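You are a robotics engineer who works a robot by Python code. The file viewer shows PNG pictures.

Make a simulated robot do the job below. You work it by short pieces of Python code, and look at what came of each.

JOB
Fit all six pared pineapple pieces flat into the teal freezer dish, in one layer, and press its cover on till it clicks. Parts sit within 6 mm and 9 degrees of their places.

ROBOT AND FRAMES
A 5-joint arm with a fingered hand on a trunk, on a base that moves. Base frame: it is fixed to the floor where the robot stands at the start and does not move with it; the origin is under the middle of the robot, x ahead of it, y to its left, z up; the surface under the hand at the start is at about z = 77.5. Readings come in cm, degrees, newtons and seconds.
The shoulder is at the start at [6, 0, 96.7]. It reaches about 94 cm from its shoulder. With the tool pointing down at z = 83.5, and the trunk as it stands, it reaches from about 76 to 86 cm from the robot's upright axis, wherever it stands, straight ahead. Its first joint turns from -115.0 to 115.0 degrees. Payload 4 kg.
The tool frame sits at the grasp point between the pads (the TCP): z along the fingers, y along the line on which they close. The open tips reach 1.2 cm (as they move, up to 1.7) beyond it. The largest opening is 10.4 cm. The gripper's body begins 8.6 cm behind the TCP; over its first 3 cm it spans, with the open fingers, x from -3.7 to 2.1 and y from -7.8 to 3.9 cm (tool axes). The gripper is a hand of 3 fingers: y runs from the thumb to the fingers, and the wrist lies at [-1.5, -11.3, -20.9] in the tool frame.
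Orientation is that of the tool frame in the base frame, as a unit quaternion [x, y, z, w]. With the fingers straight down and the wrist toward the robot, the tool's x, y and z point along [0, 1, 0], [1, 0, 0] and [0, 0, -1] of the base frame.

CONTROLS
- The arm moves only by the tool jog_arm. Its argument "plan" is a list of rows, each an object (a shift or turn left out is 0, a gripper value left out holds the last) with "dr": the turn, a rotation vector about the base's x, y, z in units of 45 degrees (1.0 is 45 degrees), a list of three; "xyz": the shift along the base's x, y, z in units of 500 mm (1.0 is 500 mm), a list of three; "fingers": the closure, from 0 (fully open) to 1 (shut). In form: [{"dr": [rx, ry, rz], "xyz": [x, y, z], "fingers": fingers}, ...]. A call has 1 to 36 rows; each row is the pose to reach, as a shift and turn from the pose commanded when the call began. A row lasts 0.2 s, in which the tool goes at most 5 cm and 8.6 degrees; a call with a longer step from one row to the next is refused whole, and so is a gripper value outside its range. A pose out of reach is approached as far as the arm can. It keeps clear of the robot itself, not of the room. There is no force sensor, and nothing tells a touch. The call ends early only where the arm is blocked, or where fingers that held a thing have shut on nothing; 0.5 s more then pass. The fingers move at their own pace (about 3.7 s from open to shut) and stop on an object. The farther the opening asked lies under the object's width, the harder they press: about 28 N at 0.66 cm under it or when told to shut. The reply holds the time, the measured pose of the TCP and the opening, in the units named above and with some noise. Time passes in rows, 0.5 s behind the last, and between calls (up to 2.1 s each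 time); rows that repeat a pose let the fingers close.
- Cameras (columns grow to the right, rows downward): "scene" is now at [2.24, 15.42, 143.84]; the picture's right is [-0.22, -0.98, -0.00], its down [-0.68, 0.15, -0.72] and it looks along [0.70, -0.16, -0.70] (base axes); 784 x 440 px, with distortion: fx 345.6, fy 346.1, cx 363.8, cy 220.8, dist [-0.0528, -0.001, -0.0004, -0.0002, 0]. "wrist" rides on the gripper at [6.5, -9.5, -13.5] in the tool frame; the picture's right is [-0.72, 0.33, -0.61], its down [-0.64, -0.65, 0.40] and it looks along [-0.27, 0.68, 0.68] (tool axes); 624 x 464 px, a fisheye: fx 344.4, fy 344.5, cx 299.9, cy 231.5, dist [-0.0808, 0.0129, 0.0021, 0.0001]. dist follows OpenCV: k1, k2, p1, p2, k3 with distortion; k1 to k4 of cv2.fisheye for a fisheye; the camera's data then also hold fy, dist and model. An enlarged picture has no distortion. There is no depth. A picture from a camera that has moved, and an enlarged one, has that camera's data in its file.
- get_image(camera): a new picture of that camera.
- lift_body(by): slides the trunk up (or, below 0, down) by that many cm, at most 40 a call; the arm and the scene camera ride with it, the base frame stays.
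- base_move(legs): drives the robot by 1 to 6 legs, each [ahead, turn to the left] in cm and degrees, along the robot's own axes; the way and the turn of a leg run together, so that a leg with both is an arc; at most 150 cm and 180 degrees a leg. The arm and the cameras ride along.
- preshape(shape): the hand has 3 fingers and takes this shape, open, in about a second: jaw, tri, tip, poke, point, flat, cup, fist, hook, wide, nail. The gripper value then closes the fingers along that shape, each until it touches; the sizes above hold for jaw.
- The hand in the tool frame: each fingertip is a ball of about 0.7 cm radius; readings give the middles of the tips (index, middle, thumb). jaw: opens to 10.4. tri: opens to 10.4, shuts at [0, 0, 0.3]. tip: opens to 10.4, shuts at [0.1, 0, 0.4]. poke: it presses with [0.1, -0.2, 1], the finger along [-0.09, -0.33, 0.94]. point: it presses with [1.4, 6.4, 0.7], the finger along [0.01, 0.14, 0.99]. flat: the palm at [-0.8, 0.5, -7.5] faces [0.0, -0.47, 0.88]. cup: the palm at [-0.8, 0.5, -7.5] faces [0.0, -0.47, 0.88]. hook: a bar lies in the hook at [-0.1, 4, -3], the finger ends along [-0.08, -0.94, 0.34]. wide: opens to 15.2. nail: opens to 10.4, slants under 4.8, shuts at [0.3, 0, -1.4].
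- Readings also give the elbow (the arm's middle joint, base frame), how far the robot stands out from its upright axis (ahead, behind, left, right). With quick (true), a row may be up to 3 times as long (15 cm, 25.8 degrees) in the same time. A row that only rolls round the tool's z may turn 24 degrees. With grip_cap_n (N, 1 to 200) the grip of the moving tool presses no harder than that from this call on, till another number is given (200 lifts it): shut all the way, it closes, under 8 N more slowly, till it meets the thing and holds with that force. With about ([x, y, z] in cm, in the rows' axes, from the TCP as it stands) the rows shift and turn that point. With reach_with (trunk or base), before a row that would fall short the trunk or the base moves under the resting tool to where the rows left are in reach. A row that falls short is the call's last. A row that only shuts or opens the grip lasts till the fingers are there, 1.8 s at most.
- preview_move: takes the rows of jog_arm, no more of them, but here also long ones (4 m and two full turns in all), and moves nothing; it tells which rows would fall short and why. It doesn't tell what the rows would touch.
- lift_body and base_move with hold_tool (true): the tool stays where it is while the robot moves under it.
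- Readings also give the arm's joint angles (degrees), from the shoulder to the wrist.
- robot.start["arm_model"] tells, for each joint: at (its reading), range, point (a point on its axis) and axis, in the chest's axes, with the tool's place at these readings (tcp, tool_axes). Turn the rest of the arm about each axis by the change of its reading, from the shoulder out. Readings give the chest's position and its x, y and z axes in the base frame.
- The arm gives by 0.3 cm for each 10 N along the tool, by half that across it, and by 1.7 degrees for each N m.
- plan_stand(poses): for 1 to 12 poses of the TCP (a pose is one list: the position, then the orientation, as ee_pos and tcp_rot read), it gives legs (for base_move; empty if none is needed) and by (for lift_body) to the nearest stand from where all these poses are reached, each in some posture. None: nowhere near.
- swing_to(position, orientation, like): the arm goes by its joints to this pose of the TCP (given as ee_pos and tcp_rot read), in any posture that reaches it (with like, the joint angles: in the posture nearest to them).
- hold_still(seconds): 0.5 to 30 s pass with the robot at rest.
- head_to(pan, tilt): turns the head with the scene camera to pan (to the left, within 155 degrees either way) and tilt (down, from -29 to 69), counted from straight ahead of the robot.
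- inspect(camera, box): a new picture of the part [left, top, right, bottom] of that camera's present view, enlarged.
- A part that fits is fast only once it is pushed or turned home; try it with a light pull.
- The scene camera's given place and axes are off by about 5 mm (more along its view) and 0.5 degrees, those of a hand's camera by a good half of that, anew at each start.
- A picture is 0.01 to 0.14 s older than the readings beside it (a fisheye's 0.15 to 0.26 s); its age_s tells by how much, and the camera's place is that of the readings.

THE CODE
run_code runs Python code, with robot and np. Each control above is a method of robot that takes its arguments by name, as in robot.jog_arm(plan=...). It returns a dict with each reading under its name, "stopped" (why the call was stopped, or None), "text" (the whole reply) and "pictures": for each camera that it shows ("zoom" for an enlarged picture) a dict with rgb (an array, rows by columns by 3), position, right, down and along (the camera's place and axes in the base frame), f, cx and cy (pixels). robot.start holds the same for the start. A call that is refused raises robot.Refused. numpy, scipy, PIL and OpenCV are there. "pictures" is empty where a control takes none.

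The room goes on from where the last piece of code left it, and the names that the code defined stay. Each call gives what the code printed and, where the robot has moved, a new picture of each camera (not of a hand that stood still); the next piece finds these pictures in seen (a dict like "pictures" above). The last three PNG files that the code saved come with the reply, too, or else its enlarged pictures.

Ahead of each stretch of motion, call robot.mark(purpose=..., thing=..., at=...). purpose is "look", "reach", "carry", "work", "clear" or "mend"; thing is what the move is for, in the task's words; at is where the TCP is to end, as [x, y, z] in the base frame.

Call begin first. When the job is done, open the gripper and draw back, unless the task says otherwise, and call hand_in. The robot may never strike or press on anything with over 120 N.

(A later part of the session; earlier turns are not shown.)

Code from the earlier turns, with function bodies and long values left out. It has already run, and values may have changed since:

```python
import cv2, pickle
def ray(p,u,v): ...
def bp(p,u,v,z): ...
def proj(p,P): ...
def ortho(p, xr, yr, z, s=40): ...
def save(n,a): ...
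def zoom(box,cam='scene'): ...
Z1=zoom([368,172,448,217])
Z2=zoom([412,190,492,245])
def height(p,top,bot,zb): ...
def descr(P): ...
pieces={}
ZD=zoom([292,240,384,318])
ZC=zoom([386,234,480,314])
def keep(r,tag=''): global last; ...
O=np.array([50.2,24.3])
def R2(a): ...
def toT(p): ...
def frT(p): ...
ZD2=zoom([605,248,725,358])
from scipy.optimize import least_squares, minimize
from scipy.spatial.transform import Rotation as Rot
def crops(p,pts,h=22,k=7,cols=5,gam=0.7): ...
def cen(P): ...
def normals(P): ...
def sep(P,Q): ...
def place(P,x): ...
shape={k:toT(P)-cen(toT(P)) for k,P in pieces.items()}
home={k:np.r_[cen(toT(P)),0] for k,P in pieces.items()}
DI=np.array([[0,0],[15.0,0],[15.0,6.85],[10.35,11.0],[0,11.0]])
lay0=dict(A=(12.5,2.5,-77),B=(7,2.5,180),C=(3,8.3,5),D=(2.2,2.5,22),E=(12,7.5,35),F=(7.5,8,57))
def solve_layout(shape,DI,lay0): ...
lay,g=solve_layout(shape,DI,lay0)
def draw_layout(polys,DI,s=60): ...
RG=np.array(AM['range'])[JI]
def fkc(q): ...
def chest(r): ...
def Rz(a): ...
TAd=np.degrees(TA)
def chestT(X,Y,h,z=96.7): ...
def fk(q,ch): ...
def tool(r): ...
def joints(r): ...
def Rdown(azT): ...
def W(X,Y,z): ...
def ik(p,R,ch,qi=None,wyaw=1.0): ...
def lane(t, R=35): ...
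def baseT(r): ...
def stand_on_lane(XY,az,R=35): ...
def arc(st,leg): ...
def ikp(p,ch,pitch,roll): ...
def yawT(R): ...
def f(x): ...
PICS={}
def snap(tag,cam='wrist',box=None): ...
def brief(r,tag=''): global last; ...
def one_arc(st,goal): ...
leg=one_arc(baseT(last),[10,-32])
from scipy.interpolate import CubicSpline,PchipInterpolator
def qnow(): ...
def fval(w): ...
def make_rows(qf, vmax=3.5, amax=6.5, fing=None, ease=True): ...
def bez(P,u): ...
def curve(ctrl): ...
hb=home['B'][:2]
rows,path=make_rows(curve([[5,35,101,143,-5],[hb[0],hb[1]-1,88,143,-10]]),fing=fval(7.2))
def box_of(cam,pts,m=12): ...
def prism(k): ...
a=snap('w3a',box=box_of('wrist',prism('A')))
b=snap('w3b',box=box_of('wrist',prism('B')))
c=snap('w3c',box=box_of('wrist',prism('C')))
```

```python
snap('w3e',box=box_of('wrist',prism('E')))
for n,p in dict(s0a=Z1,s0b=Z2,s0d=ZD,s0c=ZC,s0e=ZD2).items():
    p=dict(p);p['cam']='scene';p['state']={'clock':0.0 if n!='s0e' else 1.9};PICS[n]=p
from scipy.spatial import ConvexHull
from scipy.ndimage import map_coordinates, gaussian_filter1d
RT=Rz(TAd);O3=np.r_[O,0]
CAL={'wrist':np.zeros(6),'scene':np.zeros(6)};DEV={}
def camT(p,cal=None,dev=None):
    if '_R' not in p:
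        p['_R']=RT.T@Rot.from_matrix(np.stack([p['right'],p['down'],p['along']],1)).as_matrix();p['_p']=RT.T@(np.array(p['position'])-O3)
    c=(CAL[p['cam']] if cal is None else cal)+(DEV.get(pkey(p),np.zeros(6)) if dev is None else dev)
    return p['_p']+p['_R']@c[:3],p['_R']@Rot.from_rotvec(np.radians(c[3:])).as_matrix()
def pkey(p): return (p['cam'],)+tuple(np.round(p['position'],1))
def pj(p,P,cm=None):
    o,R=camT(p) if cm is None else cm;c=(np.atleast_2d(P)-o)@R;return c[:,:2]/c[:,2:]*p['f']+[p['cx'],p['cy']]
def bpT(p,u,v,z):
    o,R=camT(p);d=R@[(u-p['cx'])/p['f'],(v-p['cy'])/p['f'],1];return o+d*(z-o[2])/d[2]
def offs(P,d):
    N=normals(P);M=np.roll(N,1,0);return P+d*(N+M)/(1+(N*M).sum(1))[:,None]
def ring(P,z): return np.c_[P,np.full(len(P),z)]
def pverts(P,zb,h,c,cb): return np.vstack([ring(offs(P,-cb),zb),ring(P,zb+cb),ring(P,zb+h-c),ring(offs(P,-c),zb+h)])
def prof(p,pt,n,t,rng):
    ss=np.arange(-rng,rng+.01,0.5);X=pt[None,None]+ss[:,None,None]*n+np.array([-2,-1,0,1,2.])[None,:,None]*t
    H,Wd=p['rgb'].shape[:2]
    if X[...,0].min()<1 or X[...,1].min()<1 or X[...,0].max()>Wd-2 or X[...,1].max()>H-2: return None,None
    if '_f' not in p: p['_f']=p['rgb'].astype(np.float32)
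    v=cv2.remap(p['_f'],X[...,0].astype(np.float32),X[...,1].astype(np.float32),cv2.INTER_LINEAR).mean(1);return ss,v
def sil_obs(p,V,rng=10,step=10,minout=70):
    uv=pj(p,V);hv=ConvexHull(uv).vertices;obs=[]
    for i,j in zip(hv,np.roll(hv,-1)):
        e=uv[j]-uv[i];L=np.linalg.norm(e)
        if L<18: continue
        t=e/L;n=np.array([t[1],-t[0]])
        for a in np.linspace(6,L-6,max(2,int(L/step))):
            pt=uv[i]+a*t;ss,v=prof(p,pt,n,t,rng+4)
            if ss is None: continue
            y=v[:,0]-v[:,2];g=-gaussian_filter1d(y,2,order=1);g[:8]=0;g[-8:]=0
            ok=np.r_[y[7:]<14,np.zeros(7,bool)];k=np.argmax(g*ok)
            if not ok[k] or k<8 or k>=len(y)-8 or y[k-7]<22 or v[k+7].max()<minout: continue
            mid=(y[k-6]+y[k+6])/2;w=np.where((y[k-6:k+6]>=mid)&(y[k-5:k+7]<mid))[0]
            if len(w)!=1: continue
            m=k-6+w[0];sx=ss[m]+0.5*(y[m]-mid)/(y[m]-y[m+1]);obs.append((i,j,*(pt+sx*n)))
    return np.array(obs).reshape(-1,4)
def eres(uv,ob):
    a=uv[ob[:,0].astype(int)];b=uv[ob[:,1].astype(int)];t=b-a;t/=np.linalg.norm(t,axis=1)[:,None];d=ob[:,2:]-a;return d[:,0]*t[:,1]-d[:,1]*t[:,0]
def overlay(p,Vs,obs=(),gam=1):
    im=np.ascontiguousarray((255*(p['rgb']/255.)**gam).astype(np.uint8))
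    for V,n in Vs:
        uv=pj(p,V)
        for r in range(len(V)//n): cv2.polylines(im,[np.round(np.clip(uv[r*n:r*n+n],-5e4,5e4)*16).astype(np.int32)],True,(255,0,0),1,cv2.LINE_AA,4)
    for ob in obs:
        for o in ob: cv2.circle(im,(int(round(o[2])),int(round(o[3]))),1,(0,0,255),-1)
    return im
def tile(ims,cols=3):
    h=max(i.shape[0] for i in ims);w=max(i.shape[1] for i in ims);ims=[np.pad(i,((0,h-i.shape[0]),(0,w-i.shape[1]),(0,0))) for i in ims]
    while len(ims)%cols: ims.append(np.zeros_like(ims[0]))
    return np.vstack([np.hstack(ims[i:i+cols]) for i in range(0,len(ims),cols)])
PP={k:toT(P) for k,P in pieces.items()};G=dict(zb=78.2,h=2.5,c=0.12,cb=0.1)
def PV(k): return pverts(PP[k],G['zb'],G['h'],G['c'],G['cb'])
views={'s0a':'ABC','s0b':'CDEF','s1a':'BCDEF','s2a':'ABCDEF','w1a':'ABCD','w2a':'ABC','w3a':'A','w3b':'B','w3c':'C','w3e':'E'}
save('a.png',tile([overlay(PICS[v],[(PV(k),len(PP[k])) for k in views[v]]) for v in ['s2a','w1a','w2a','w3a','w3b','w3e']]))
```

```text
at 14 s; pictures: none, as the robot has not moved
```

View /workdir/runs/start0/a.png

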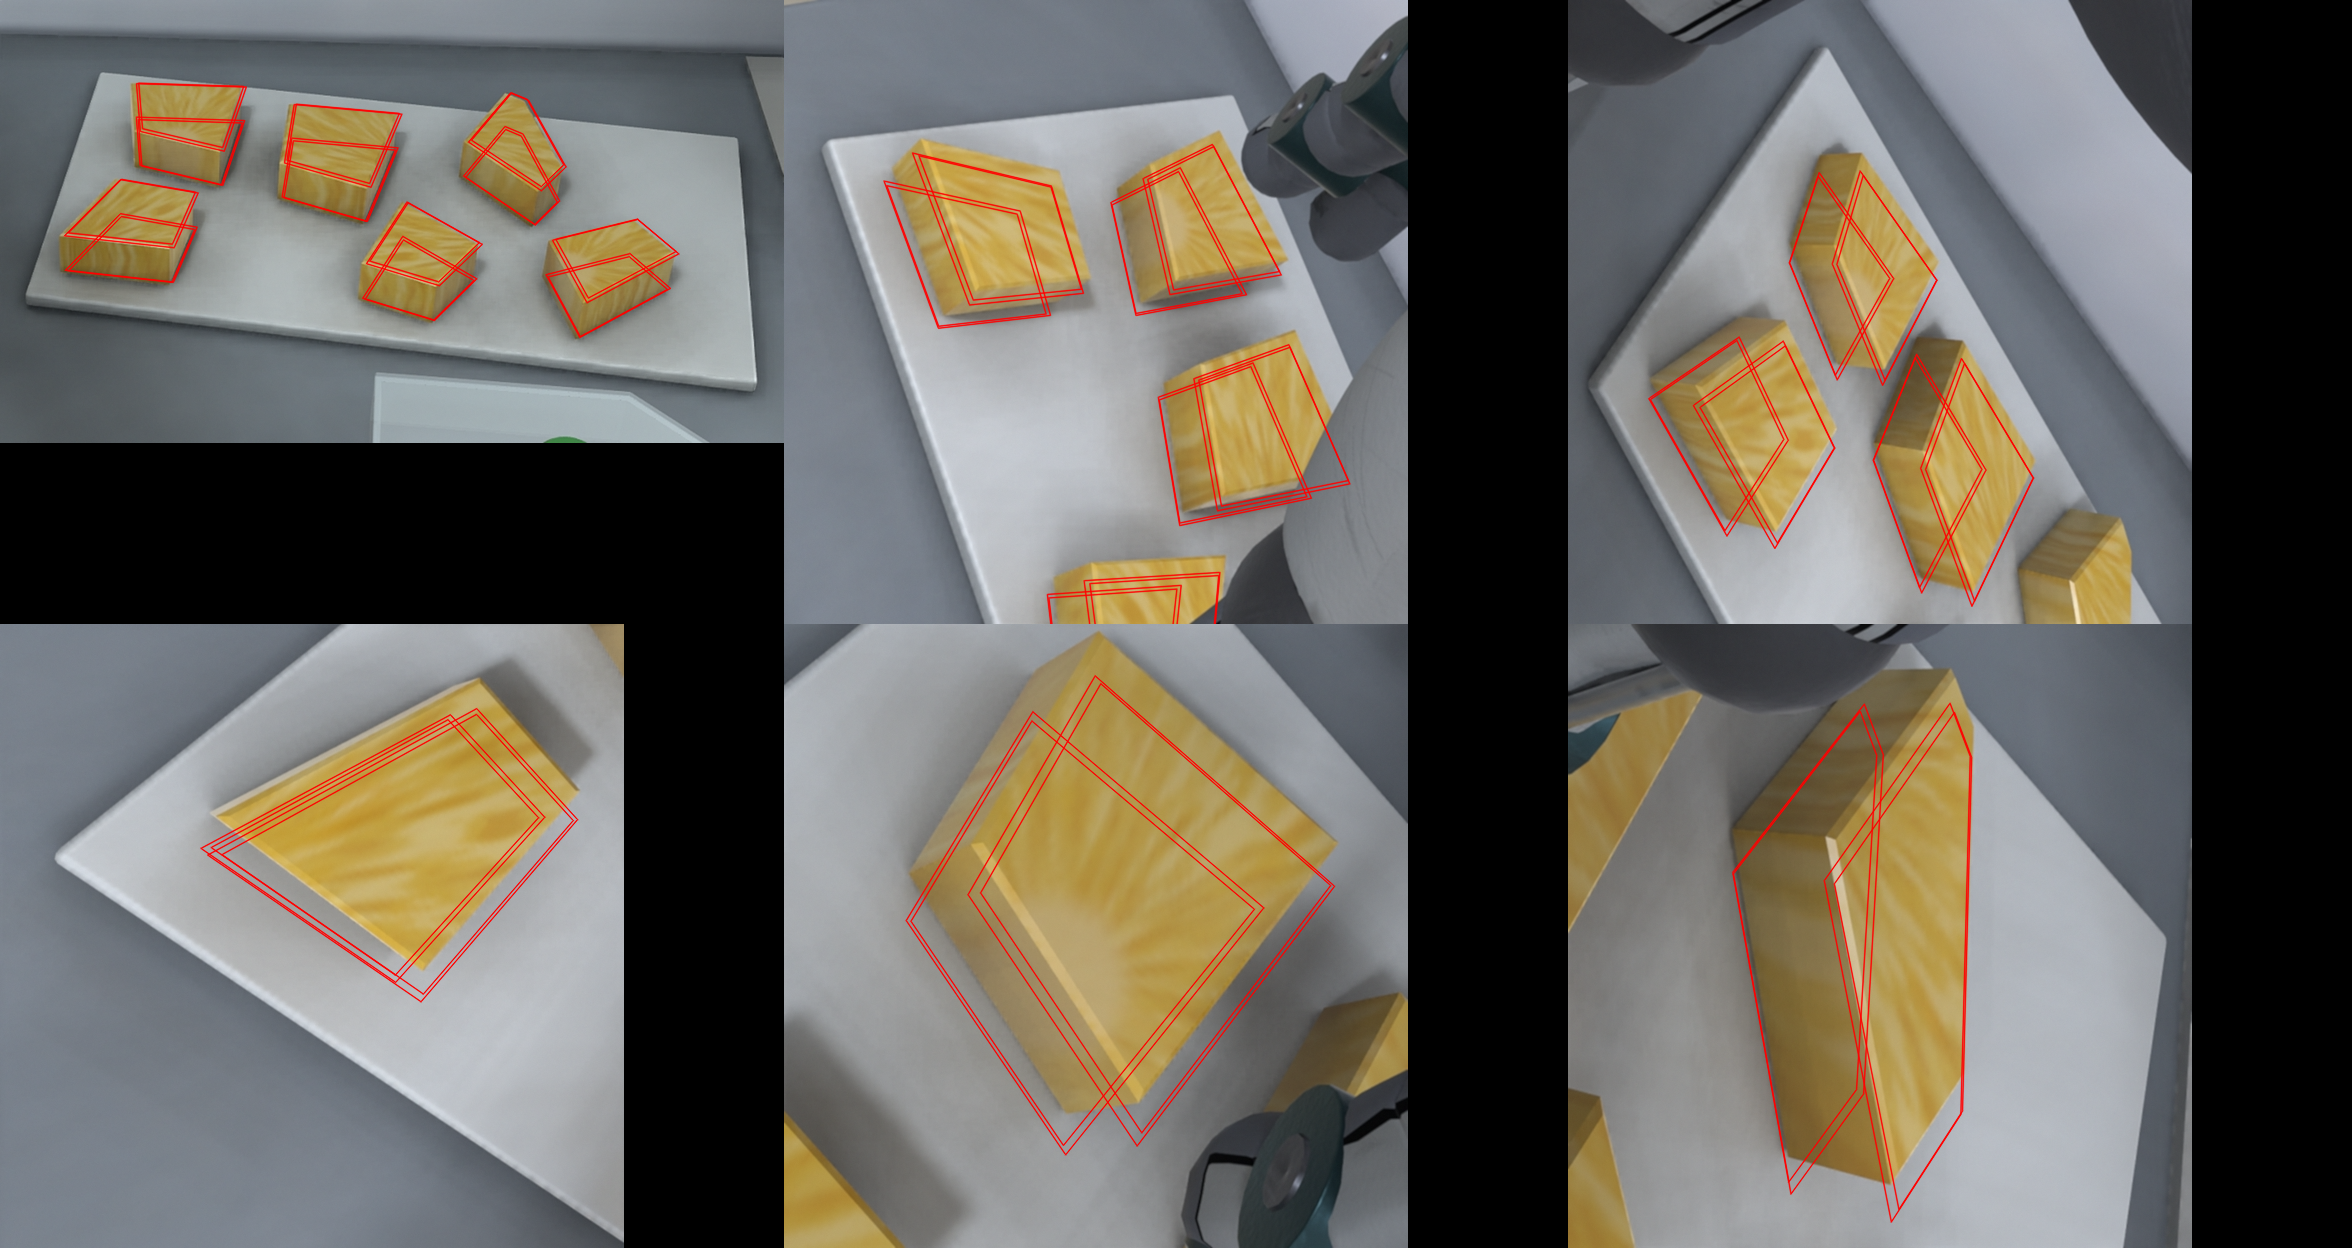

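```python
DM=dict(x=3.5,y=4.0,th=0.0,w=15.0,h=11.0,a=10.3,b=6.85,t=0.4,f=0.8,zt=77.5,hf=1.1,hw=2.45,c=0.15,cz=0.15,hfl=1.0)
def dpoly(D=None):
    D=D or DM;return place(np.array([[0,0],[D['w'],0],[D['w'],D['b']],[D['a'],D['h']],[0,D['h']]]),[D['x'],D['y'],np.radians(D['th'])])
def DV(D=None):
    D=D or DM;P=dpoly(D);z=D['zt']
    return np.vstack([ring(offs(P,D['f']),z),ring(offs(P,D['f']),z+D['hf']),ring(offs(P,D['t']),z+D['hw']),ring(offs(P,D['c']),z+D['hw']),ring(P,z+D['hw']-D['cz']),ring(P,z+D['hfl'])])
def teal(v): return (v[...,1]+v[...,2])/2-v[...,0]
def dish_obs(p,rng=8,step=10,inner=True,D=None):
    V=DV(D);o,Rc=camT(p);uv=pj(p,V);N=normals(dpoly(D));obs=[]
    for e in range(5):
        e2=(e+1)%5;n3=np.r_[N[e],0]
        el=lambda r:((V[5*r+e]-o)@n3)/(o[2]-V[5*r+e][2])
        out=max((0,1,2),key=el);L=[(out,'sil',1)]
        if inner:
            if el(4)>0.12: L.append((4,'lum',1))
            if el(2)<-0.15: L.append((2,'lum',-1))
        for r,kind,sg in L:
            i,j=5*r+e,5*r+e2;Ln=np.linalg.norm(V[j]-V[i]);dist=np.linalg.norm((V[i]+V[j])/2-o)
            for a in np.linspace(0.06,0.94,max(3,int(Ln/dist*p['f']/step))):
                X=V[i]*(1-a)+V[j]*a
                if (X-o)@Rc[:,2]<2: continue
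                q=pj(p,[X,X+0.01*(V[j]-V[i]),X+0.1*n3]);t=q[1]-q[0];t/=np.linalg.norm(t);n=np.array([t[1],-t[0]]);n*=np.sign(n@(q[2]-q[0]))
                ss,v=prof(p,q[0],n,t,rng+4)
                if ss is None: continue
                tl=teal(v)/(v.max(1)+10)
                if kind=='sil':
                    y=teal(v);g=-gaussian_filter1d(y,2,order=1);ok=np.r_[(abs(tl[7:])<0.16)&(v[7:,0]>45),np.zeros(7,bool)]&np.r_[np.zeros(7,bool),tl[:-7]>0.22]
                else:
                    g=sg*gaussian_filter1d(v.mean(1),2,order=1);ok=np.r_[tl[7:]>0.22,np.zeros(7,bool)]&np.r_[np.zeros(7,bool),tl[:-7]>0.22]
                ok[:8]=0;ok[-8:]=0;k=np.argmax(g*ok)
                if not ok[k] or g[k]<0.8 or g[k]<g[k-1] or g[k]<g[k+1]: continue
                sx=ss[k]+0.25*(g[k-1]-g[k+1])/(g[k-1]-2*g[k]+g[k+1]);obs.append((i,j,*(q[0]+sx*n)))
    return np.array(obs).reshape(-1,4)
def lres(p,V,ob,cm):
    o,R=cm;c=(V-o)@R;l=np.cross(c[ob[:,0].astype(int)],c[ob[:,1].astype(int)]);x=np.c_[(ob[:,2:]-[p['cx'],p['cy']])/p['f'],np.ones(len(ob))]
    return -(l*x).sum(1)/np.hypot(l[:,0],l[:,1])*p['f']
dviews=['s0d','s0e','s2d','w1d','w1d2','w1d3']
def bundle(rcm,shapes=True,dkeys=('x','y','th','zt'),inner=True,gkeys=('zb',),fs=1.5):
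    OB=[]
    for v,ks in views.items():
        p=PICS[v]
        for k in ks:
            sc=p['f']/((PV(k).mean(0)-camT(p)[0])@camT(p)[1][:,2]);ob=sil_obs(p,PV(k),max(3,rcm*sc),step=max(8,0.3*sc))
            if len(ob): OB.append((v,k,ob))
    for v in dviews:
        p=PICS[v];sc=p['f']/((DV().mean(0)-camT(p)[0])@camT(p)[1][:,2]);ob=dish_obs(p,max(3,rcm*sc),step=max(10,0.6*sc),inner=inner)
        if len(ob): OB.append((v,'dish',ob))
    keys=sorted({pkey(PICS[v]) for v,_,_ in OB});ks=list(PP) if shapes else []
    x0=np.r_[CAL['wrist'],CAL['scene'],np.concatenate([DEV.get(k,np.zeros(6)) for k in keys]),[G[k] for k in gkeys],[DM[k] for k in dkeys],np.concatenate([PP[k].ravel() for k in ks]) if ks else [0,0]]
    def unpack(x):
        cal=dict(wrist=x[:6],scene=x[6:12]);i=12;dev={}
        for k in keys: dev[k]=x[i:i+6];i+=6
        g=dict(G);d=dict(DM);pp={}
        for k in gkeys: g[k]=x[i];i+=1
        for k in dkeys: d[k]=x[i];i+=1
        for k in ks: n=PP[k].size;pp[k]=x[i:i+n].reshape(-1,2);i+=n
        if not ks: pp={k:P+x[i:i+2] for k,P in PP.items()}
        return cal,dev,g,d,pp
    def res(x,parts=False):
        cal,dev,g,d,pp=unpack(x);Vs={k:pverts(P,g['zb'],g['h'],g['c'],g['cb']) for k,P in pp.items()};Vs['dish']=DV(d)
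        cms={v:camT(PICS[v],cal[PICS[v]['cam']],dev[pkey(PICS[v])]) for v in {v for v,_,_ in OB}}
        r=[lres(PICS[v],Vs[k],ob,cms[v]) for v,k,ob in OB]
        if parts: return r
        r=np.concatenate(r)/fs;r=np.sign(r)*np.sqrt(np.log1p(r*r))
        return np.r_[r,cal['wrist']/[.25,.25,.35,.3,.3,.3],cal['scene']/[.4,.4,.6,.5,.5,.5],np.concatenate([dev[k]/([.1,.1,.08,.15,.15,.15]) for k in keys]),(x-x0)*0.3]
    r=least_squares(res,x0,max_nfev=15);cal,dev,g,d,pp=unpack(r.x);rr=res(r.x,True)
    CAL.update(cal);DEV.update(dev);G.update(g);DM.update(d);PP.update(pp)
    print('med',np.median(abs(np.concatenate(rr))).round(2),CAL,{k:round(float(v),3) for k,v in G.items()},{k:round(float(DM[k]),3) for k in dkeys})
    return OB,rr
import time;t0=time.time()
bundle(0.8,False,inner=False,fs=8);bundle(0.4,False,inner=False,fs=4)
DK=('x','y','th','zt','w','h','a','b','t','f','hf','hw','cz')
bundle(0.2,True,DK,gkeys=('zb','h'),fs=2);OB,rr=bundle(0.08,True,DK,gkeys=('zb','h','cb'),fs=1);print(time.time()-t0)
for k,v in DEV.items(): print(k,v)
print([(v,k,len(r),np.median(abs(r)).round(2).item()) for (v,k,ob),r in zip(OB,rr)])
def showv(vs,cols=3): save('a.png',tile([overlay(PICS[v],[(PV(k),len(PP[k])) if k!='dish' else (DV(),5) for vv,k,ob in OB if vv==v],[ob for vv,k,ob in OB if vv==v]) for v in vs],cols))
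showv(['s2a','w1a','w3b','s0d','w1d3','s0e'])
for k,P in PP.items(): print(k,cen(P),descr(P))
```

```text
med 0.99 {'wrist': array([-0.07,  0.17, -0.14,  0.02, -0.02, -0.08]), 'scene': array([ 0.15, -0.18,  0.48,  0.12, -0.16,  0.07])} {'zb': 78.449, 'h': 2.5, 'c': 0.12, 'cb': 0.1} {'x': 3.727, 'y': 4.158, 'th': 0.305, 'zt': 77.844}
med 0.91 {'wrist': array([ 0.01,  0.25, -0.19, -0.02, -0.12, -0.11]), 'scene': array([ 0.37, -0.23,  0.42,  0.08, -0.28,  0.1 ])} {'zb': 78.516, 'h': 2.5, 'c': 0.12, 'cb': 0.1} {'x': 3.807, 'y': 4.057, 'th': 0.291, 'zt': 77.967}
med 0.11 {'wrist': array([ 0.14, -0.04,  0.01, -0.05, -0.31,  0.03]), 'scene': array([ 0.13,  0.09,  0.33,  0.3 , -0.19,  0.08])} {'zb': 78.196, 'h': 2.588, 'c': 0.12, 'cb': 0.1} {'x': 3.497, 'y': 4.271, 'th': 0.106, 'zt': 77.495, 'w': 15.101, 'h': 11.088, 'a': 10.557, 'b': 7.064, 't': 0.397, 'f': 0.842, 'hf': 0.926, 'hw': 2.516, 'cz': 0.173}
med 0.09 {'wrist': array([ 0.11, -0.07,  0.06, -0.1 , -0.33,  0.03]), 'scene': array([ 0.13,  0.08,  0.34,  0.29, -0.2 ,  0.1 ])} {'zb': 78.267, 'h': 2.469, 'c': 0.12, 'cb': -0.019} {'x': 3.464, 'y': 4.279, 'th': 0.085, 'zt': 77.446, 'w': 15.109, 'h': 11.091, 'a': 10.563, 'b': 7.066, 't': 0.396, 'f': 0.838, 'hf': 0.961, 'hw': 2.524, 'cz': 0.173}
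6.668792009353638
('scene', np.float64(-18.7), np.float64(-2.6), np.float64(144.2)) [ 0.02  0.   -0.01 -0.    0.02 -0.02]
('scene', np.float64(-3.4), np.float64(22.8), np.float64(141.0)) [-0.03 -0.   -0.    0.06 -0.03  0.  ]
('scene', np.float64(2.2), np.float64(15.4), np.float64(143.8)) [ 0.01  0.05  0.05  0.02 -0.02  0.01]
('scene', np.float64(9.2), np.float64(38.6), np.float64(144.2)) [ 0.   -0.04 -0.03 -0.06  0.01  0.02]
('wrist', np.float64(47.9), np.float64(3.1), np.float64(115.3)) [ 0.02 -0.03  0.01  0.01  0.05  0.02]
('wrist', np.float64(74.9), np.float64(-2.0), np.float64(100.8)) [-0.02  0.03 -0.05 -0.06 -0.2  -0.05]
('wrist', np.float64(75.7), np.float64(31.9), np.float64(115.4)) [ 0.02 -0.01  0.04  0.02  0.07  0.04]
[('s0a', 'A', 67, 0.14), ('s0a', 'B', 67, 0.14), ('s0a', 'C', 73, 0.14), ('s0b', 'C', 55, 0.22), ('s0b', 'D', 59, 0.12), ('s0b', 'E', 61, 0.1), ('s0b', 'F', 64, 0.09), ('s1a', 'B', 35, 0.07), ('s1a', 'C', 40, 0.06), ('s1a', 'D', 38, 0.08), ('s1a', 'E', 39, 0.1), ('s1a', 'F', 47, 0.06), ('s2a', 'A', 46, 0.14), ('s2a', 'B', 42, 0.11), ('s2a', 'C', 48, 0.13), ('s2a', 'D', 43, 0.08), ('s2a', 'E', 39, 0.12), ('s2a', 'F', 44, 0.06), ('w1a', 'A', 68, 0.08), ('w1a', 'B', 64, 0.1), ('w1a', 'C', 60, 0.07), ('w1a', 'D', 28, 0.08), ('w2a', 'A', 72, 0.06), ('w2a', 'B', 67, 0.06), ('w2a', 'C', 75, 0.09), ('w3a', 'A', 79, 0.15), ('w3b', 'B', 74, 0.06), ('w3c', 'C', 57, 0.09), ('w3e', 'E', 76, 0.1), ('s0d', 'dish', 168, 0.07), ('s0e', 'dish', 116, 0.06), ('s2d', 'dish', 125, 0.1), ('w1d', 'dish', 47, 0.27), ('w1d2', 'dish', 34, 0.09), ('w1d3', 'dish', 44, 0.12)]
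A [10.   37.66] ('L', [5.63, 4.7, 4.21, 5.4], 'ang', [69.8, 95.2, 90.0, 105.0], 'area', np.float64(24.16))
B [12.29 46.69] ('L', [4.87, 6.14, 6.09, 4.44], 'ang', [114.7, 80.8, 79.7, 84.8], 'area', np.float64(28.21))
C [20.42 44.52] ('L', [4.9, 6.92, 5.89, 5.32], 'ang', [107.7, 82.4, 79.8, 90.0], 'area', np.float64(32.47))
D [24.36 35.93] ('L', [3.9, 4.04, 4.87, 5.47], 'ang', [89.8, 100.7, 97.2, 72.3], 'area', np.float64(20.42))
E [29.94 45.02] ('L', [5.41, 2.61, 5.98, 1.22, 5.23], 'ang', [110.0, 75.0, 131.7, 139.1, 84.2], 'area', np.float64(23.09))
F [33.72 35.78] ('L', [6.39, 3.12, 4.82, 4.82], 'ang', [65.5, 94.6, 100.7, 99.1], 'area', np.float64(21.43))
at 14 s; pictures: none, as the robot has not moved
```

```python
G['cb']=0.002
for i in range(2): OB,rr=bundle(0.06,True,DK,gkeys=('zb','h','c'),fs=0.7)
def relayout():
    global shape,home,DI,lay
    for k,P in PP.items(): shape[k]=P-cen(P);home[k]=np.r_[cen(P),0]
    DI=np.array([[0,0],[DM['w'],0],[DM['w'],DM['b']],[DM['a'],DM['h']],[0,DM['h']]])
    lay,g=solve_layout(shape,DI,lay0);print('gap',g,{k:(v[:2].round(3).tolist(),np.degrees(v[2]).round(1).item()) for k,v in lay.items()})
relayout()
showv(['w1a','w3b','s0d','w1d3'],2)
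save('lay1.png',draw_layout({k:place(shape[k],lay[k]) for k in lay},DI))
import shutil;shutil.copy('a.png','fit1.png')
print(PP['B'],PP['A'])
```

```text
med 0.09 {'wrist': array([ 0.11, -0.08,  0.06, -0.12, -0.33,  0.03]), 'scene': array([ 0.13,  0.09,  0.33,  0.3 , -0.2 ,  0.1 ])} {'zb': 78.253, 'h': 2.518, 'c': 0.151, 'cb': 0.002} {'x': 3.454, 'y': 4.273, 'th': 0.082, 'zt': 77.442, 'w': 15.113, 'h': 11.093, 'a': 10.565, 'b': 7.066, 't': 0.395, 'f': 0.836, 'hf': 0.971, 'hw': 2.526, 'cz': 0.174}
med 0.09 {'wrist': array([ 0.1 , -0.08,  0.06, -0.12, -0.33,  0.03]), 'scene': array([ 0.13,  0.09,  0.33,  0.3 , -0.2 ,  0.1 ])} {'zb': 78.253, 'h': 2.519, 'c': 0.152, 'cb': 0.002} {'x': 3.453, 'y': 4.272, 'th': 0.083, 'zt': 77.442, 'w': 15.112, 'h': 11.093, 'a': 10.564, 'b': 7.066, 't': 0.395, 'f': 0.836, 'hf': 0.974, 'hw': 2.527, 'cz': 0.174}
gap 0.0931634102300334 {'A': ([12.416, 2.613], -77.3), 'B': ([7.169, 2.619], 179.3), 'C': ([2.867, 8.046], 5.2), 'D': ([2.144, 2.557], 23.8), 'E': ([11.954, 7.474], 34.7), 'F': ([7.647, 8.013], 56.3)}
[[ 9.67 44.75]
 [14.28 43.19]
 [15.31 49.24]
 [ 9.22 49.16]] [[ 6.4  35.76]
 [11.99 35.05]
 [13.   39.64]
 [ 8.89 40.55]]
at 14 s; pictures: a.png, lay1.png, fit1.png
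```

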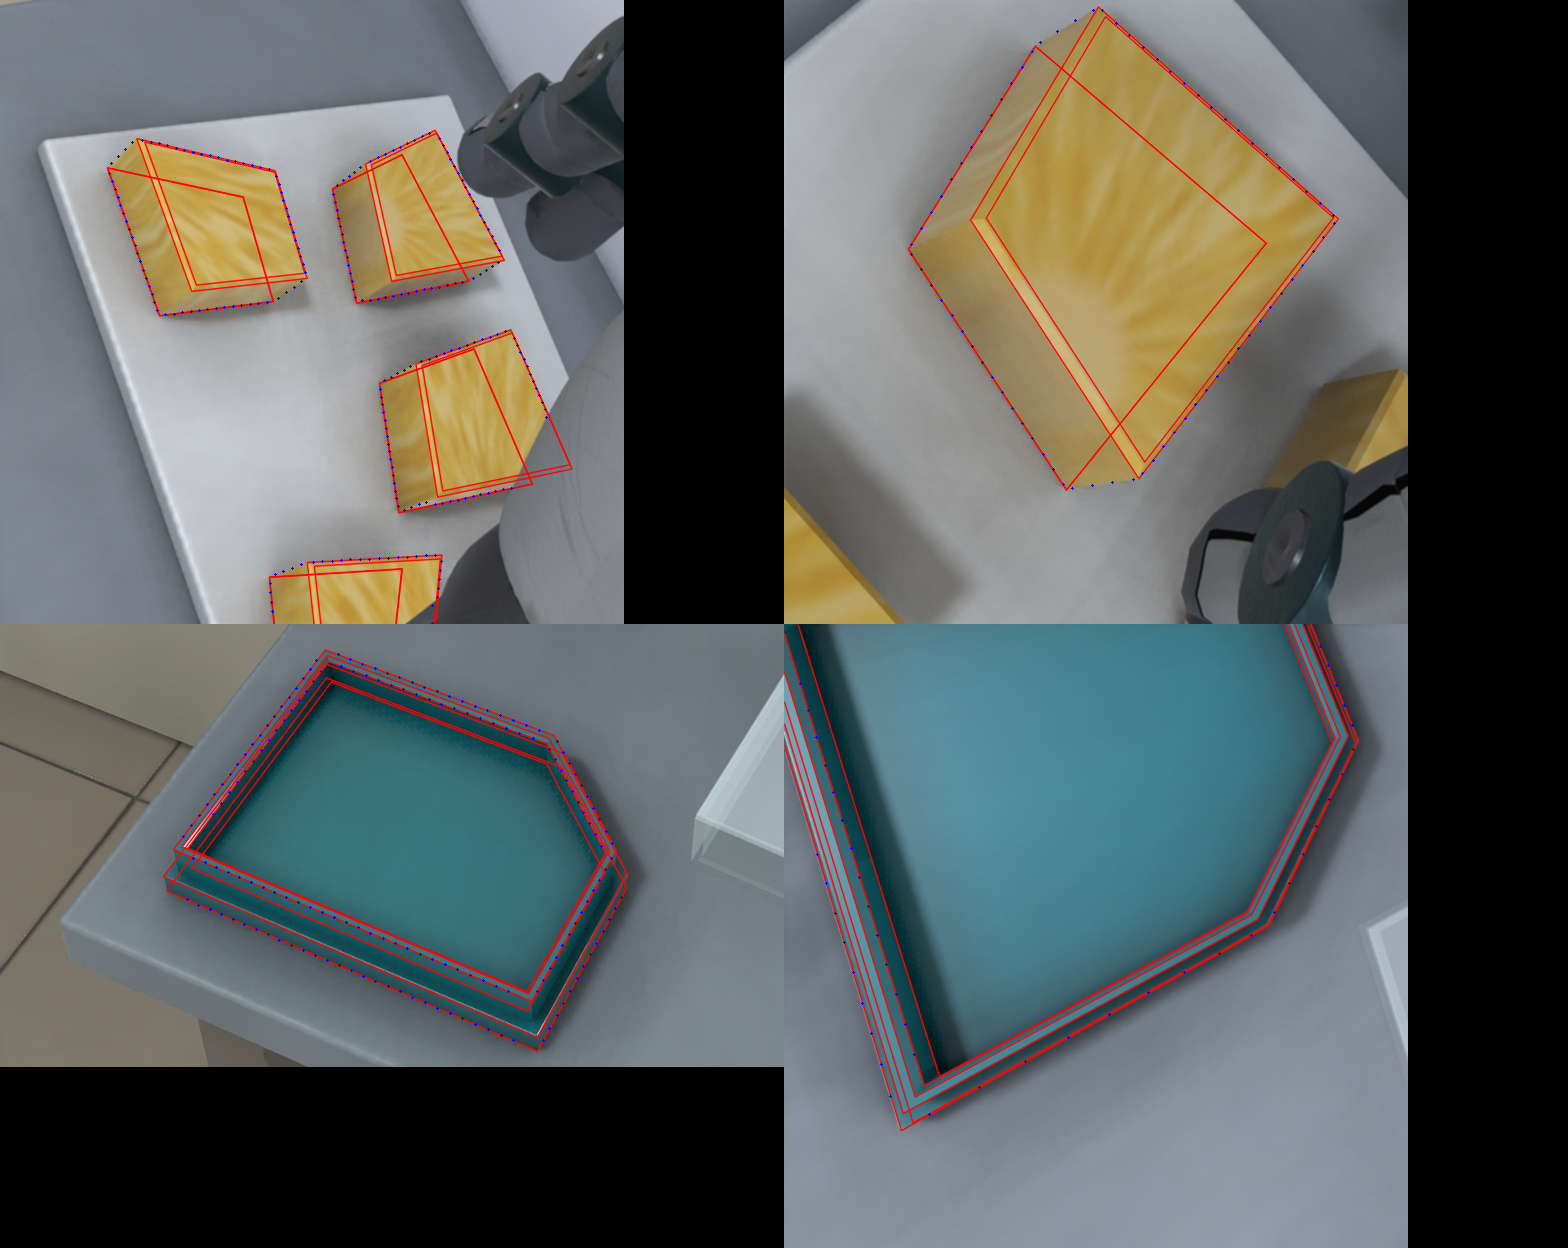

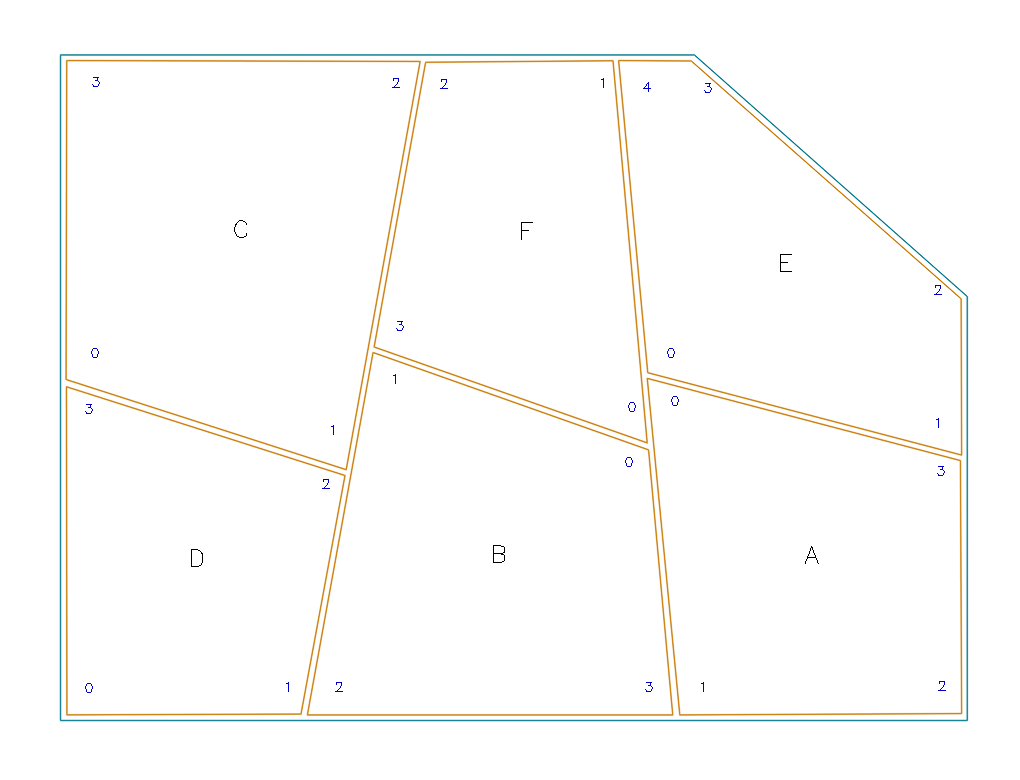

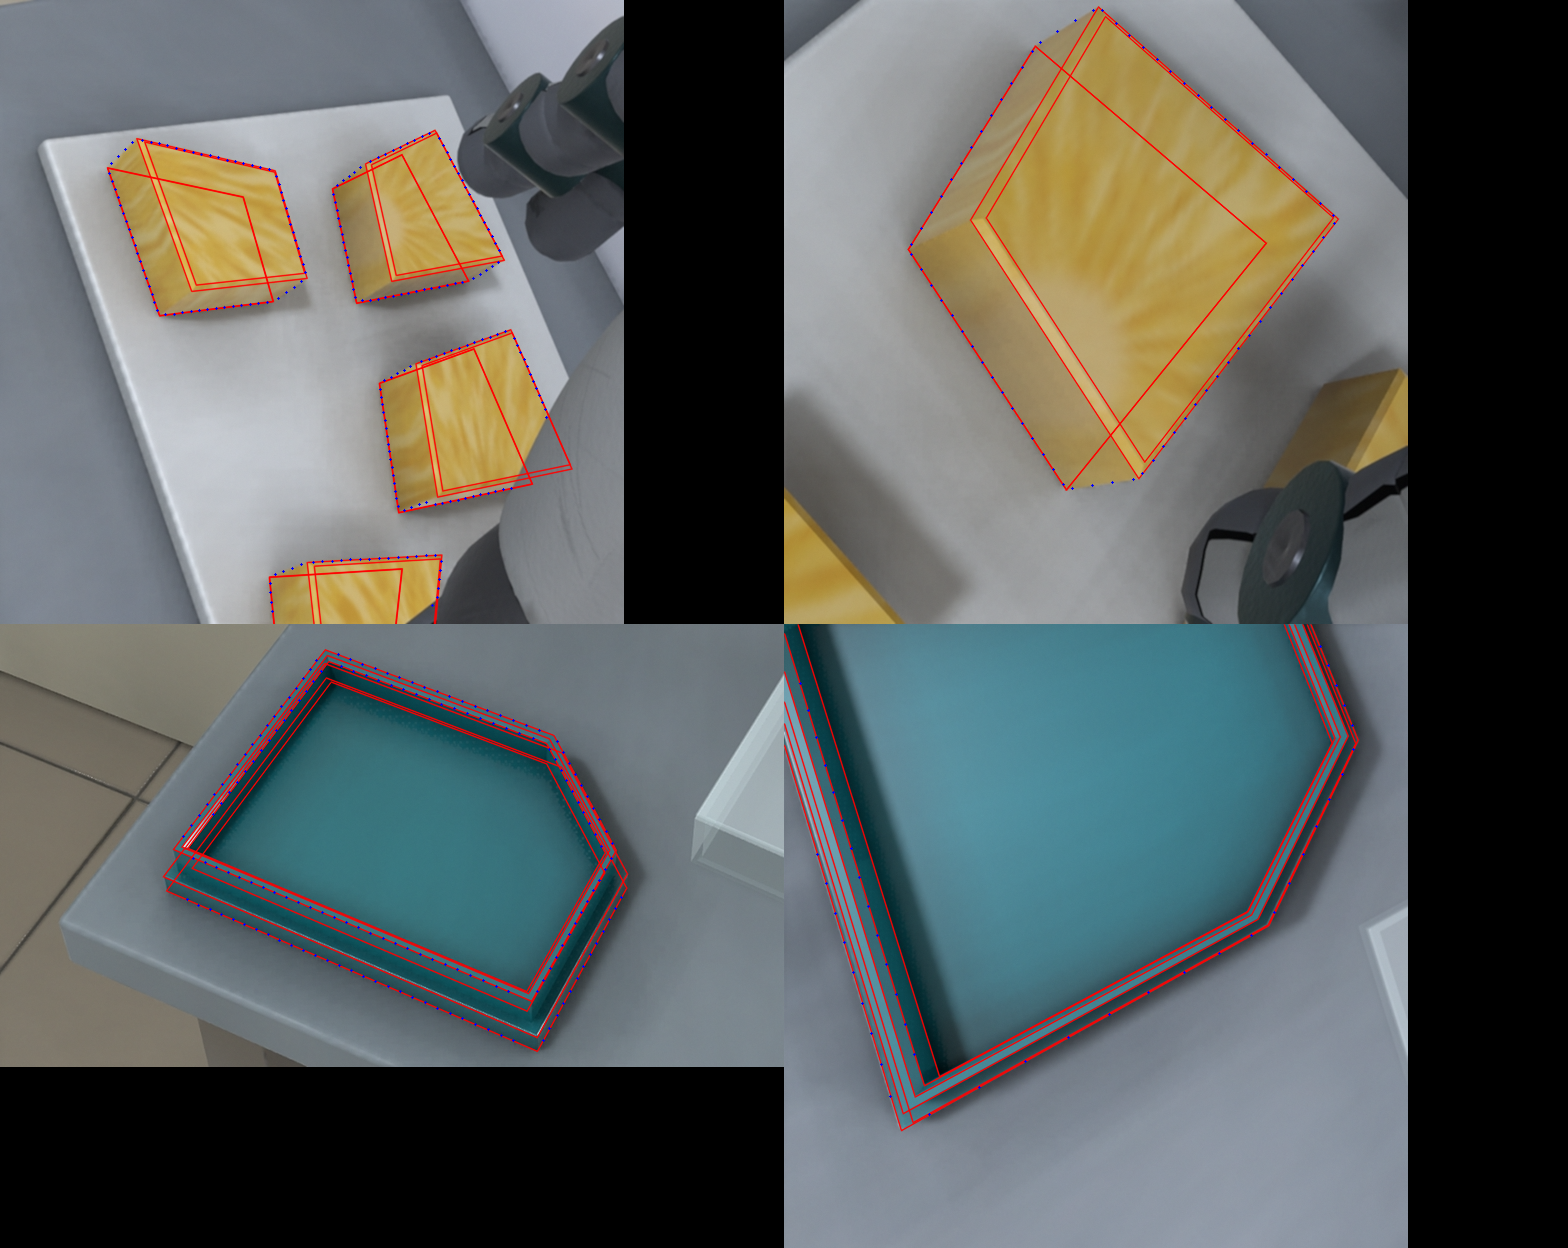

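```python
def toolT(r=None):
    p,R=tool(r or last);return RT.T@(p-O3),RT.T@R
def go(ctrl,w=None,vmax=3.5,amax=6.5,tag='',**kw):
    # rows are made relative to the model pose; the goal is corrected by the model's offset from the reading
    rows,path=make_rows(curve(ctrl),vmax,amax,None if w is None else fval(w))
    return brief(robot.jog_arm(plan=rows,**kw),tag)
def grip(w,**kw): return brief(robot.jog_arm(plan=[dict(fingers=fval(w))],**kw),'grip')
def grasp_point(P,yaw,side=0.0):
    y=np.array([np.cos(np.radians(yaw)),np.sin(np.radians(yaw))]);x=np.array([-y[1],y[0]]);c=cen(P)+x*(0.05+side);N=normals(P)
    def hit(o,d): return min((0.7-(o-P[i])@N[i])/(d@N[i]) for i in range(len(P)) if d@N[i]>1e-6)
    ti,tm,tt=hit(c+0.7*x,y),hit(c-1.04*x,y),hit(c,-y);tf=(ti+tm)/2
    print('index,middle,thumb',round(ti,2),round(tm,2),round(tt,2),'width',round(tf+tt-1.4,2))
    return c+y*(tf-tt)/2
g=grasp_point(PP['B'],90.6);print(g)
robot.mark(purpose='reach',thing='first pineapple piece',at=W(*g,80.58).tolist())
go([[*g,85,143,-10],[*g,80.58,143,-10]],vmax=2.0)
p,R=toolT();err=p-np.r_[g,80.58];print(err)
snap('B0',box=box_of('wrist',PV('B')@RT.T+O3))
if abs(err[2])<0.12 and np.linalg.norm(err[:2])<0.35:
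    grip(0,grip_cap_n=8);snap('B1',box=box_of('wrist',PV('B')@RT.T+O3))
```

```text
index,middle,thumb 3.22 3.23 3.54 width 5.37
[12.23 46.52]
 stopped None t 16.2 tcpT [12.18 46.55] 80.59 yaw 90.9 up [-0.102, -0.01, -0.995] w 7.22 q [95.1 66.  38.8 38.4 -9.8] base [  9.41 -32.04 178.23] 96.8 tips [[0.7, 4.29, 0.33], [-1.04, 4.32, 0.38], [-0.02, -4.38, 0.36]]
[-0.05  0.03  0.01]
grip stopped None t 17.9 tcpT [12.19 46.55] 80.59 yaw 90.9 up [-0.102, -0.01, -0.995] w 4.8 q [95.1 66.  38.8 38.4 -9.8] base [  9.42 -32.04 178.23] 96.8 tips [[0.51, 3.04, 0.39], [-1.09, 3.09, 0.43], [-0.04, -3.18, 0.27]]
at 18 s; pictures: scene, wrist, 048_zoom.png, 051_zoom.png
```

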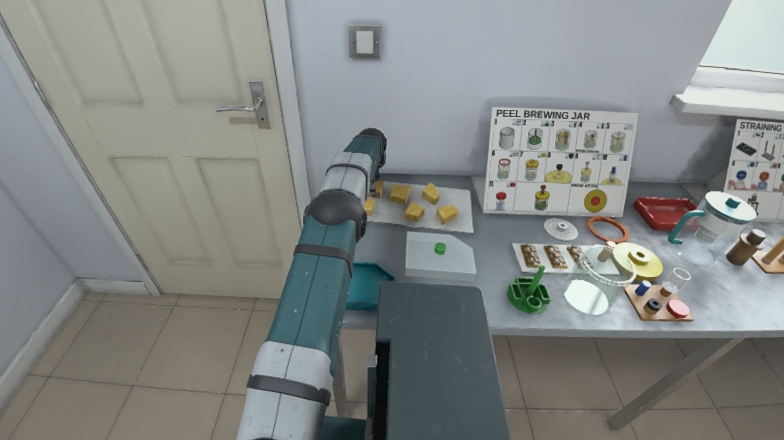

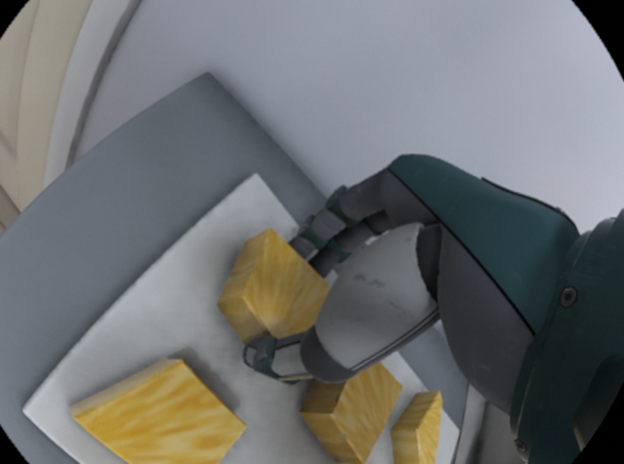

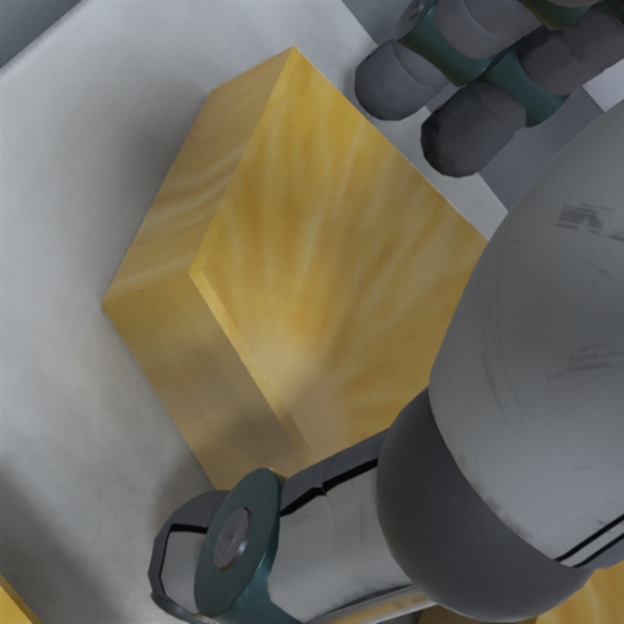

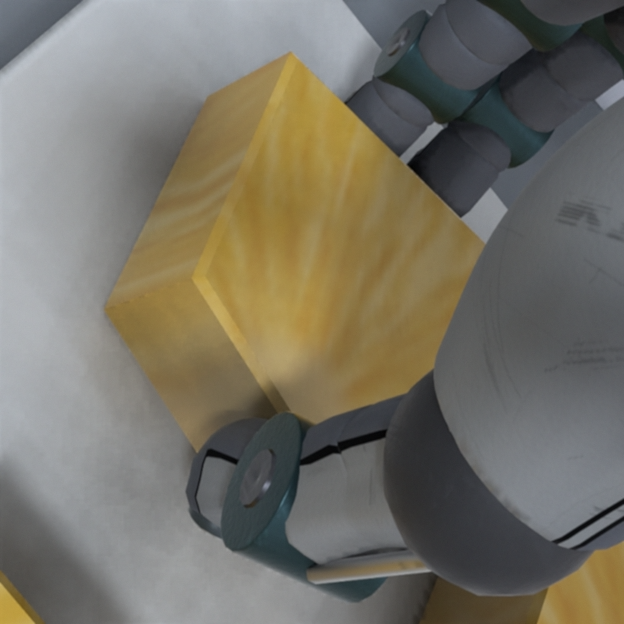

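```python
def LV(k): return pverts(shape[k],0,G['h'],G['c'],G['cb'])
def inner_obs(p,V,n,rng=4,step=14):
    o,_=camT(p);uv=pj(p,V);obs=[]
    nrm=lambda a,b,c:(lambda x:x/np.linalg.norm(x))(np.cross(V[b]-V[a],V[c]-V[a]))
    vis=[]
    for e in range(n):
        e2=(e+1)%n;d=o-V[2*n+e];vis.append(nrm(n+e,n+e2,2*n+e)@d/np.linalg.norm(d)>0.1)
    E=[(2*n+e,2*n+(e+1)%n) for e in range(n) if vis[e]]+[(n+e,2*n+e) for e in range(n) if vis[e] and vis[e-1]]
    for i,j in E:
        e=uv[j]-uv[i];L=np.linalg.norm(e)
        if L<30: continue
        t=e/L;nn=np.array([t[1],-t[0]])
        for a in np.linspace(8,L-8,max(2,int(L/step))):
            pt=uv[i]+a*t;ss,v=prof(p,pt,nn,t,rng+3)
            if ss is None or (v[:,0]-v[:,2]).min()<20: continue
            g=abs(gaussian_filter1d(v@[.3,.59,.11],2,order=1));k=6+np.argmax(g[6:-6])
            if g[k]<1.0 or g[k]<g[k-1] or g[k]<g[k+1]: continue
            obs.append((i,j,*(pt+(ss[k]+0.25*(g[k-1]-g[k+1])/(g[k-1]-2*g[k]+g[k+1]))*nn)))
    return np.array(obs).reshape(-1,4)
def fit_piece(ps,k,t,R,prior=(.3,.3,.3,4,4,4),rngs=(0.25,0.12,0.05,0.035),minout=30,quiet=False):
    L=LV(k);c0=np.array([0,0,1.9]);x=np.zeros(6);n=len(shape[k])
    def pose(x):
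        dR=Rot.from_rotvec(np.radians(x[3:])).as_matrix();return t+x[:3]+R@c0-dR@R@c0,dR@R
    def V(x): a,B=pose(x);return L@B.T+a
    for rg in rngs:
        obs=[]
        for p in ps:
            sc=p['f']/((V(x).mean(0)-camT(p)[0])@camT(p)[1][:,2]);r=max(3,rg*sc);ob=sil_obs(p,V(x),r,step=10,minout=minout)
            if rg<0.07: ob=np.vstack([ob,inner_obs(p,V(x),n,r)])
            obs.append((p,ob,max(0.5,r/6),camT(p)))
        def res(x):
            r=np.concatenate([lres(p,V(x),ob,cm)/s_ for p,ob,s_,cm in obs]);return np.r_[np.sign(r)*np.sqrt(np.log1p(r*r)),x/np.array(prior)]
        sol=least_squares(res,x);x=sol.x
    r=np.concatenate([lres(p,V(x),ob,cm) for p,ob,s_,cm in obs]);a,B=pose(x)
    if not quiet: print(k,'fit n',len(r),'med',np.median(abs(r)).round(2),'inl',(abs(r)<0.7).mean().round(2),'d',x,'sd',np.sqrt(np.diag(np.linalg.inv(sol.jac.T@sol.jac))),'pos',a,'eul',Rot.from_matrix(B).as_euler('zxy',degrees=True))
    global OV
    OV=[overlay(p,[(V(x),n)],[ob]) for p,ob,_,_ in obs];return a,B
def fit_cam(p,ks):
    # pose error of this picture's camera from pieces that lie where they were measured
    x=np.zeros(6)
    for rg in (0.25,0.1,0.04):
        DEV[pkey(p)]=x;obs=[]
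        for k in ks:
            sc=p['f']/((PV(k).mean(0)-camT(p)[0])@camT(p)[1][:,2]);obs.append((PV(k),sil_obs(p,PV(k),max(3,rg*sc)),max(.5,rg*sc/6)))
        def res(x):
            r=np.concatenate([lres(p,V,ob,camT(p,None,x))/s_ for V,ob,s_ in obs if len(ob)]);return np.r_[np.sign(r)*np.sqrt(np.log1p(r*r)),x/[.1,.1,.08,.2,.2,.2]]
        x=least_squares(res,x).x
    DEV[pkey(p)]=x;print('cam dev',x);return x
x=fit_cam(PICS['B0'],'B');DEV[pkey(PICS['B1'])]=x
tB0=np.r_[home['B'][:2],G['zb']]
fit_piece([PICS['B0']],'B',tB0,np.eye(3))
t,R=fit_piece([PICS['B1']],'B',tB0,np.eye(3));save('o1.png',OV[0])
def set_hand(p,t,R):
    # the piece in the camera, then in the tool (nominal mount + calibration)
    global HAND
    o,Rc=camT(p);tc,Rcp=Rc.T@(t-o),Rc.T@R;o0,R0=camT(p,None,np.zeros(6));pt,Rt=toolT(p['state'])
    HAND=(Rt.T@(o0+R0@tc-pt),Rt.T@R0@Rcp);print('in hand',HAND[0],Rot.from_matrix(HAND[1]).as_euler('zxy',degrees=True))
set_hand(PICS['B1'],t,R)
def target(k,du=0,dv=0,dz=0,dth=0):
    xy=place(np.array([lay[k][:2]+[du,dv]]),[DM['x'],DM['y'],np.radians(DM['th'])])[0]
    return np.r_[xy,DM['zt']+1.0+dz],Rz(np.degrees(lay[k][2])+DM['th']+dth)
def tool_for(t,R,ch=None,qi=None,wyaw=1.3,quiet=False):
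    ch=ch or chest(last);tw=RT@t+O3;Rw=RT@R
    def f(q):
        a,B=fk(q,ch);e=Rot.from_matrix(B@HAND[1]@Rw.T).as_rotvec()*57.3;return np.r_[(a+B@HAND[0]-tw)*100,e[0],e[1],e[2]*wyaw]
    if qi is None:
        d=ch[1].T@(tw-ch[0])-[6,0,0];qi=[-np.degrees(np.arctan2(d[1],d[0])),20,115,8,0]
    r=least_squares(f,np.clip(qi,RG[:,0]+.6,RG[:,1]-.6),bounds=(RG[:,0]+.5,RG[:,1]-.5));q=r.x;a,B=fk(q,ch);e=RT.T@(r.fun[3:]/[1,1,wyaw])
    if not quiet: print('q',q,'rot err',e,'pos err',np.linalg.norm(r.fun[:3]).round(0)/100)
    return np.r_[toT(a),a[2],q[1:4].sum(),q[4]],e,q
c,e,q=tool_for(*target('B',0,0.2,2.6),qi=[98,33,98,86,168]);print(c)
p0=toolT()[0]
rows,path=make_rows(curve([[p0[0],p0[1],90,143,-10],[p0[0],p0[1]-6,93,143,-10],[c[0],c[1]+8,90,c[3],c[4]],[c[0],c[1],88,c[3],c[4]],c]),3.5,7.2);print(path,len(rows))
print(robot.preview_move(plan=rows)['text'])
```

```text
cam dev [ 0.09 -0.04  0.1   0.01  0.1  -0.  ]
B fit n 114 med 0.08 inl 0.99 d [ 0.    0.   -0.01  0.14 -0.02  0.02] sd [0.   0.01 0.01 0.06 0.06 0.05] pos [12.28 46.68 78.25] eul [ 0.02  0.14 -0.02]
B fit n 102 med 0.11 inl 1.0 d [ 0.14  0.15 -0.25 -0.45  0.34  1.02] sd [0.   0.01 0.01 0.07 0.06 0.06] pos [12.41 46.81 78.  ] eul [ 1.02 -0.46  0.33]
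in hand [0.13 0.14 2.62] [   0.12    0.04 -173.75]
q [ 97.72  31.63  96.77  89.   169.22] rot err [ 0.05  0.27 -0.15] pos err 0.0
[ 10.79   7.24  83.66 217.39 169.22]
[[ 12.19  46.49  81.95  95.26  65.15  38.34  39.67  -9.88]
 [ 12.18  45.87  84.6   95.37  62.33  39.29  42.09  -8.49]
 [ 12.13  44.22  86.91  95.77  58.46  42.25  45.37  -2.71]
 [ 12.08  42.74  87.96  96.17  55.97  44.61  48.05   3.48]
 [ 12.04  41.37  88.62  96.56  54.    46.73  50.47   9.67]
 [ 11.99  40.05  89.08  96.94  52.26  48.75  52.74  15.86]
 [ 11.94  38.77  89.41  97.3   50.67  50.76  54.9   22.05]
 [ 11.89  37.52  89.66  97.65  49.16  52.77  56.96  28.26]
 [ 11.84  36.28  89.85  97.98  47.72  54.8   58.95  34.47]
 [ 11.79  35.05  89.99  98.29  46.33  56.84  60.88  40.69]
 [ 11.74  33.83  90.09  98.58  44.98  58.88  62.78  46.93]
 [ 11.69  32.62  90.15  98.83  43.68  60.92  64.65  53.2 ]
 [ 11.64  31.4   90.19  99.06  42.41  62.93  66.51  59.48]
 [ 11.6   30.19  90.2   99.26  41.19  64.92  68.37  65.8 ]
 [ 11.55  28.96  90.18  99.41  40.01  66.86  70.23  72.14]
 [ 11.5   27.73  90.14  99.53  38.89  68.76  72.1   78.52]
 [ 11.45  26.49  90.08  99.62  37.82  70.61  73.98  84.92]
 [ 11.4   25.24  90.    99.66  36.82  72.39  75.87  91.37]
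 [ 11.34  23.97  89.89  99.66  35.88  74.12  77.77  97.85]
 [ 11.29  22.69  89.77  99.61  35.02  75.8   79.66 104.36]
 [ 11.24  21.39  89.62  99.53  34.23  77.42  81.54 110.91]
 [ 11.19  20.06  89.44  99.4   33.52  79.01  83.39 117.49]
 [ 11.14  18.7   89.24  99.24  32.89  80.58  85.19 124.1 ]
 [ 11.09  17.32  88.99  99.04  32.34  82.15  86.92 130.74]
 [ 11.04  15.89  88.71  98.81  31.88  83.77  88.54 137.4 ]
 [ 10.98  14.42  88.37  98.55  31.48  85.46  90.01 144.07]
 [ 10.93  12.87  87.95  98.28  31.16  87.31  91.26 150.75]
 [ 10.88  11.22  87.4   98.    30.9   89.44  92.16 157.43]
 [ 10.83   9.36  86.54  97.76  30.71  92.16  92.39 164.08]
 [ 10.79   7.59  84.96  97.68  30.85  95.56  90.8  168.79]
 [ 10.79   7.24  83.66  97.72  31.63  96.77  89.   169.22]] 31
would fall short: row 30 (row 30: the arm can't take that pose from this posture; short by 2.4 cm and 355.0 degrees; another posture of the arm reaches the last pose; with reach_with the robot looks for a place from which the rows are in reach)
fingertips at the last pose, as now bent (base frame): [[46.5, 12.9, 83.3], [47.5, 14.3, 83.4], [51.6, 9.4, 83.4]]
at 18 s; pictures: scene, wrist, o1.png
```

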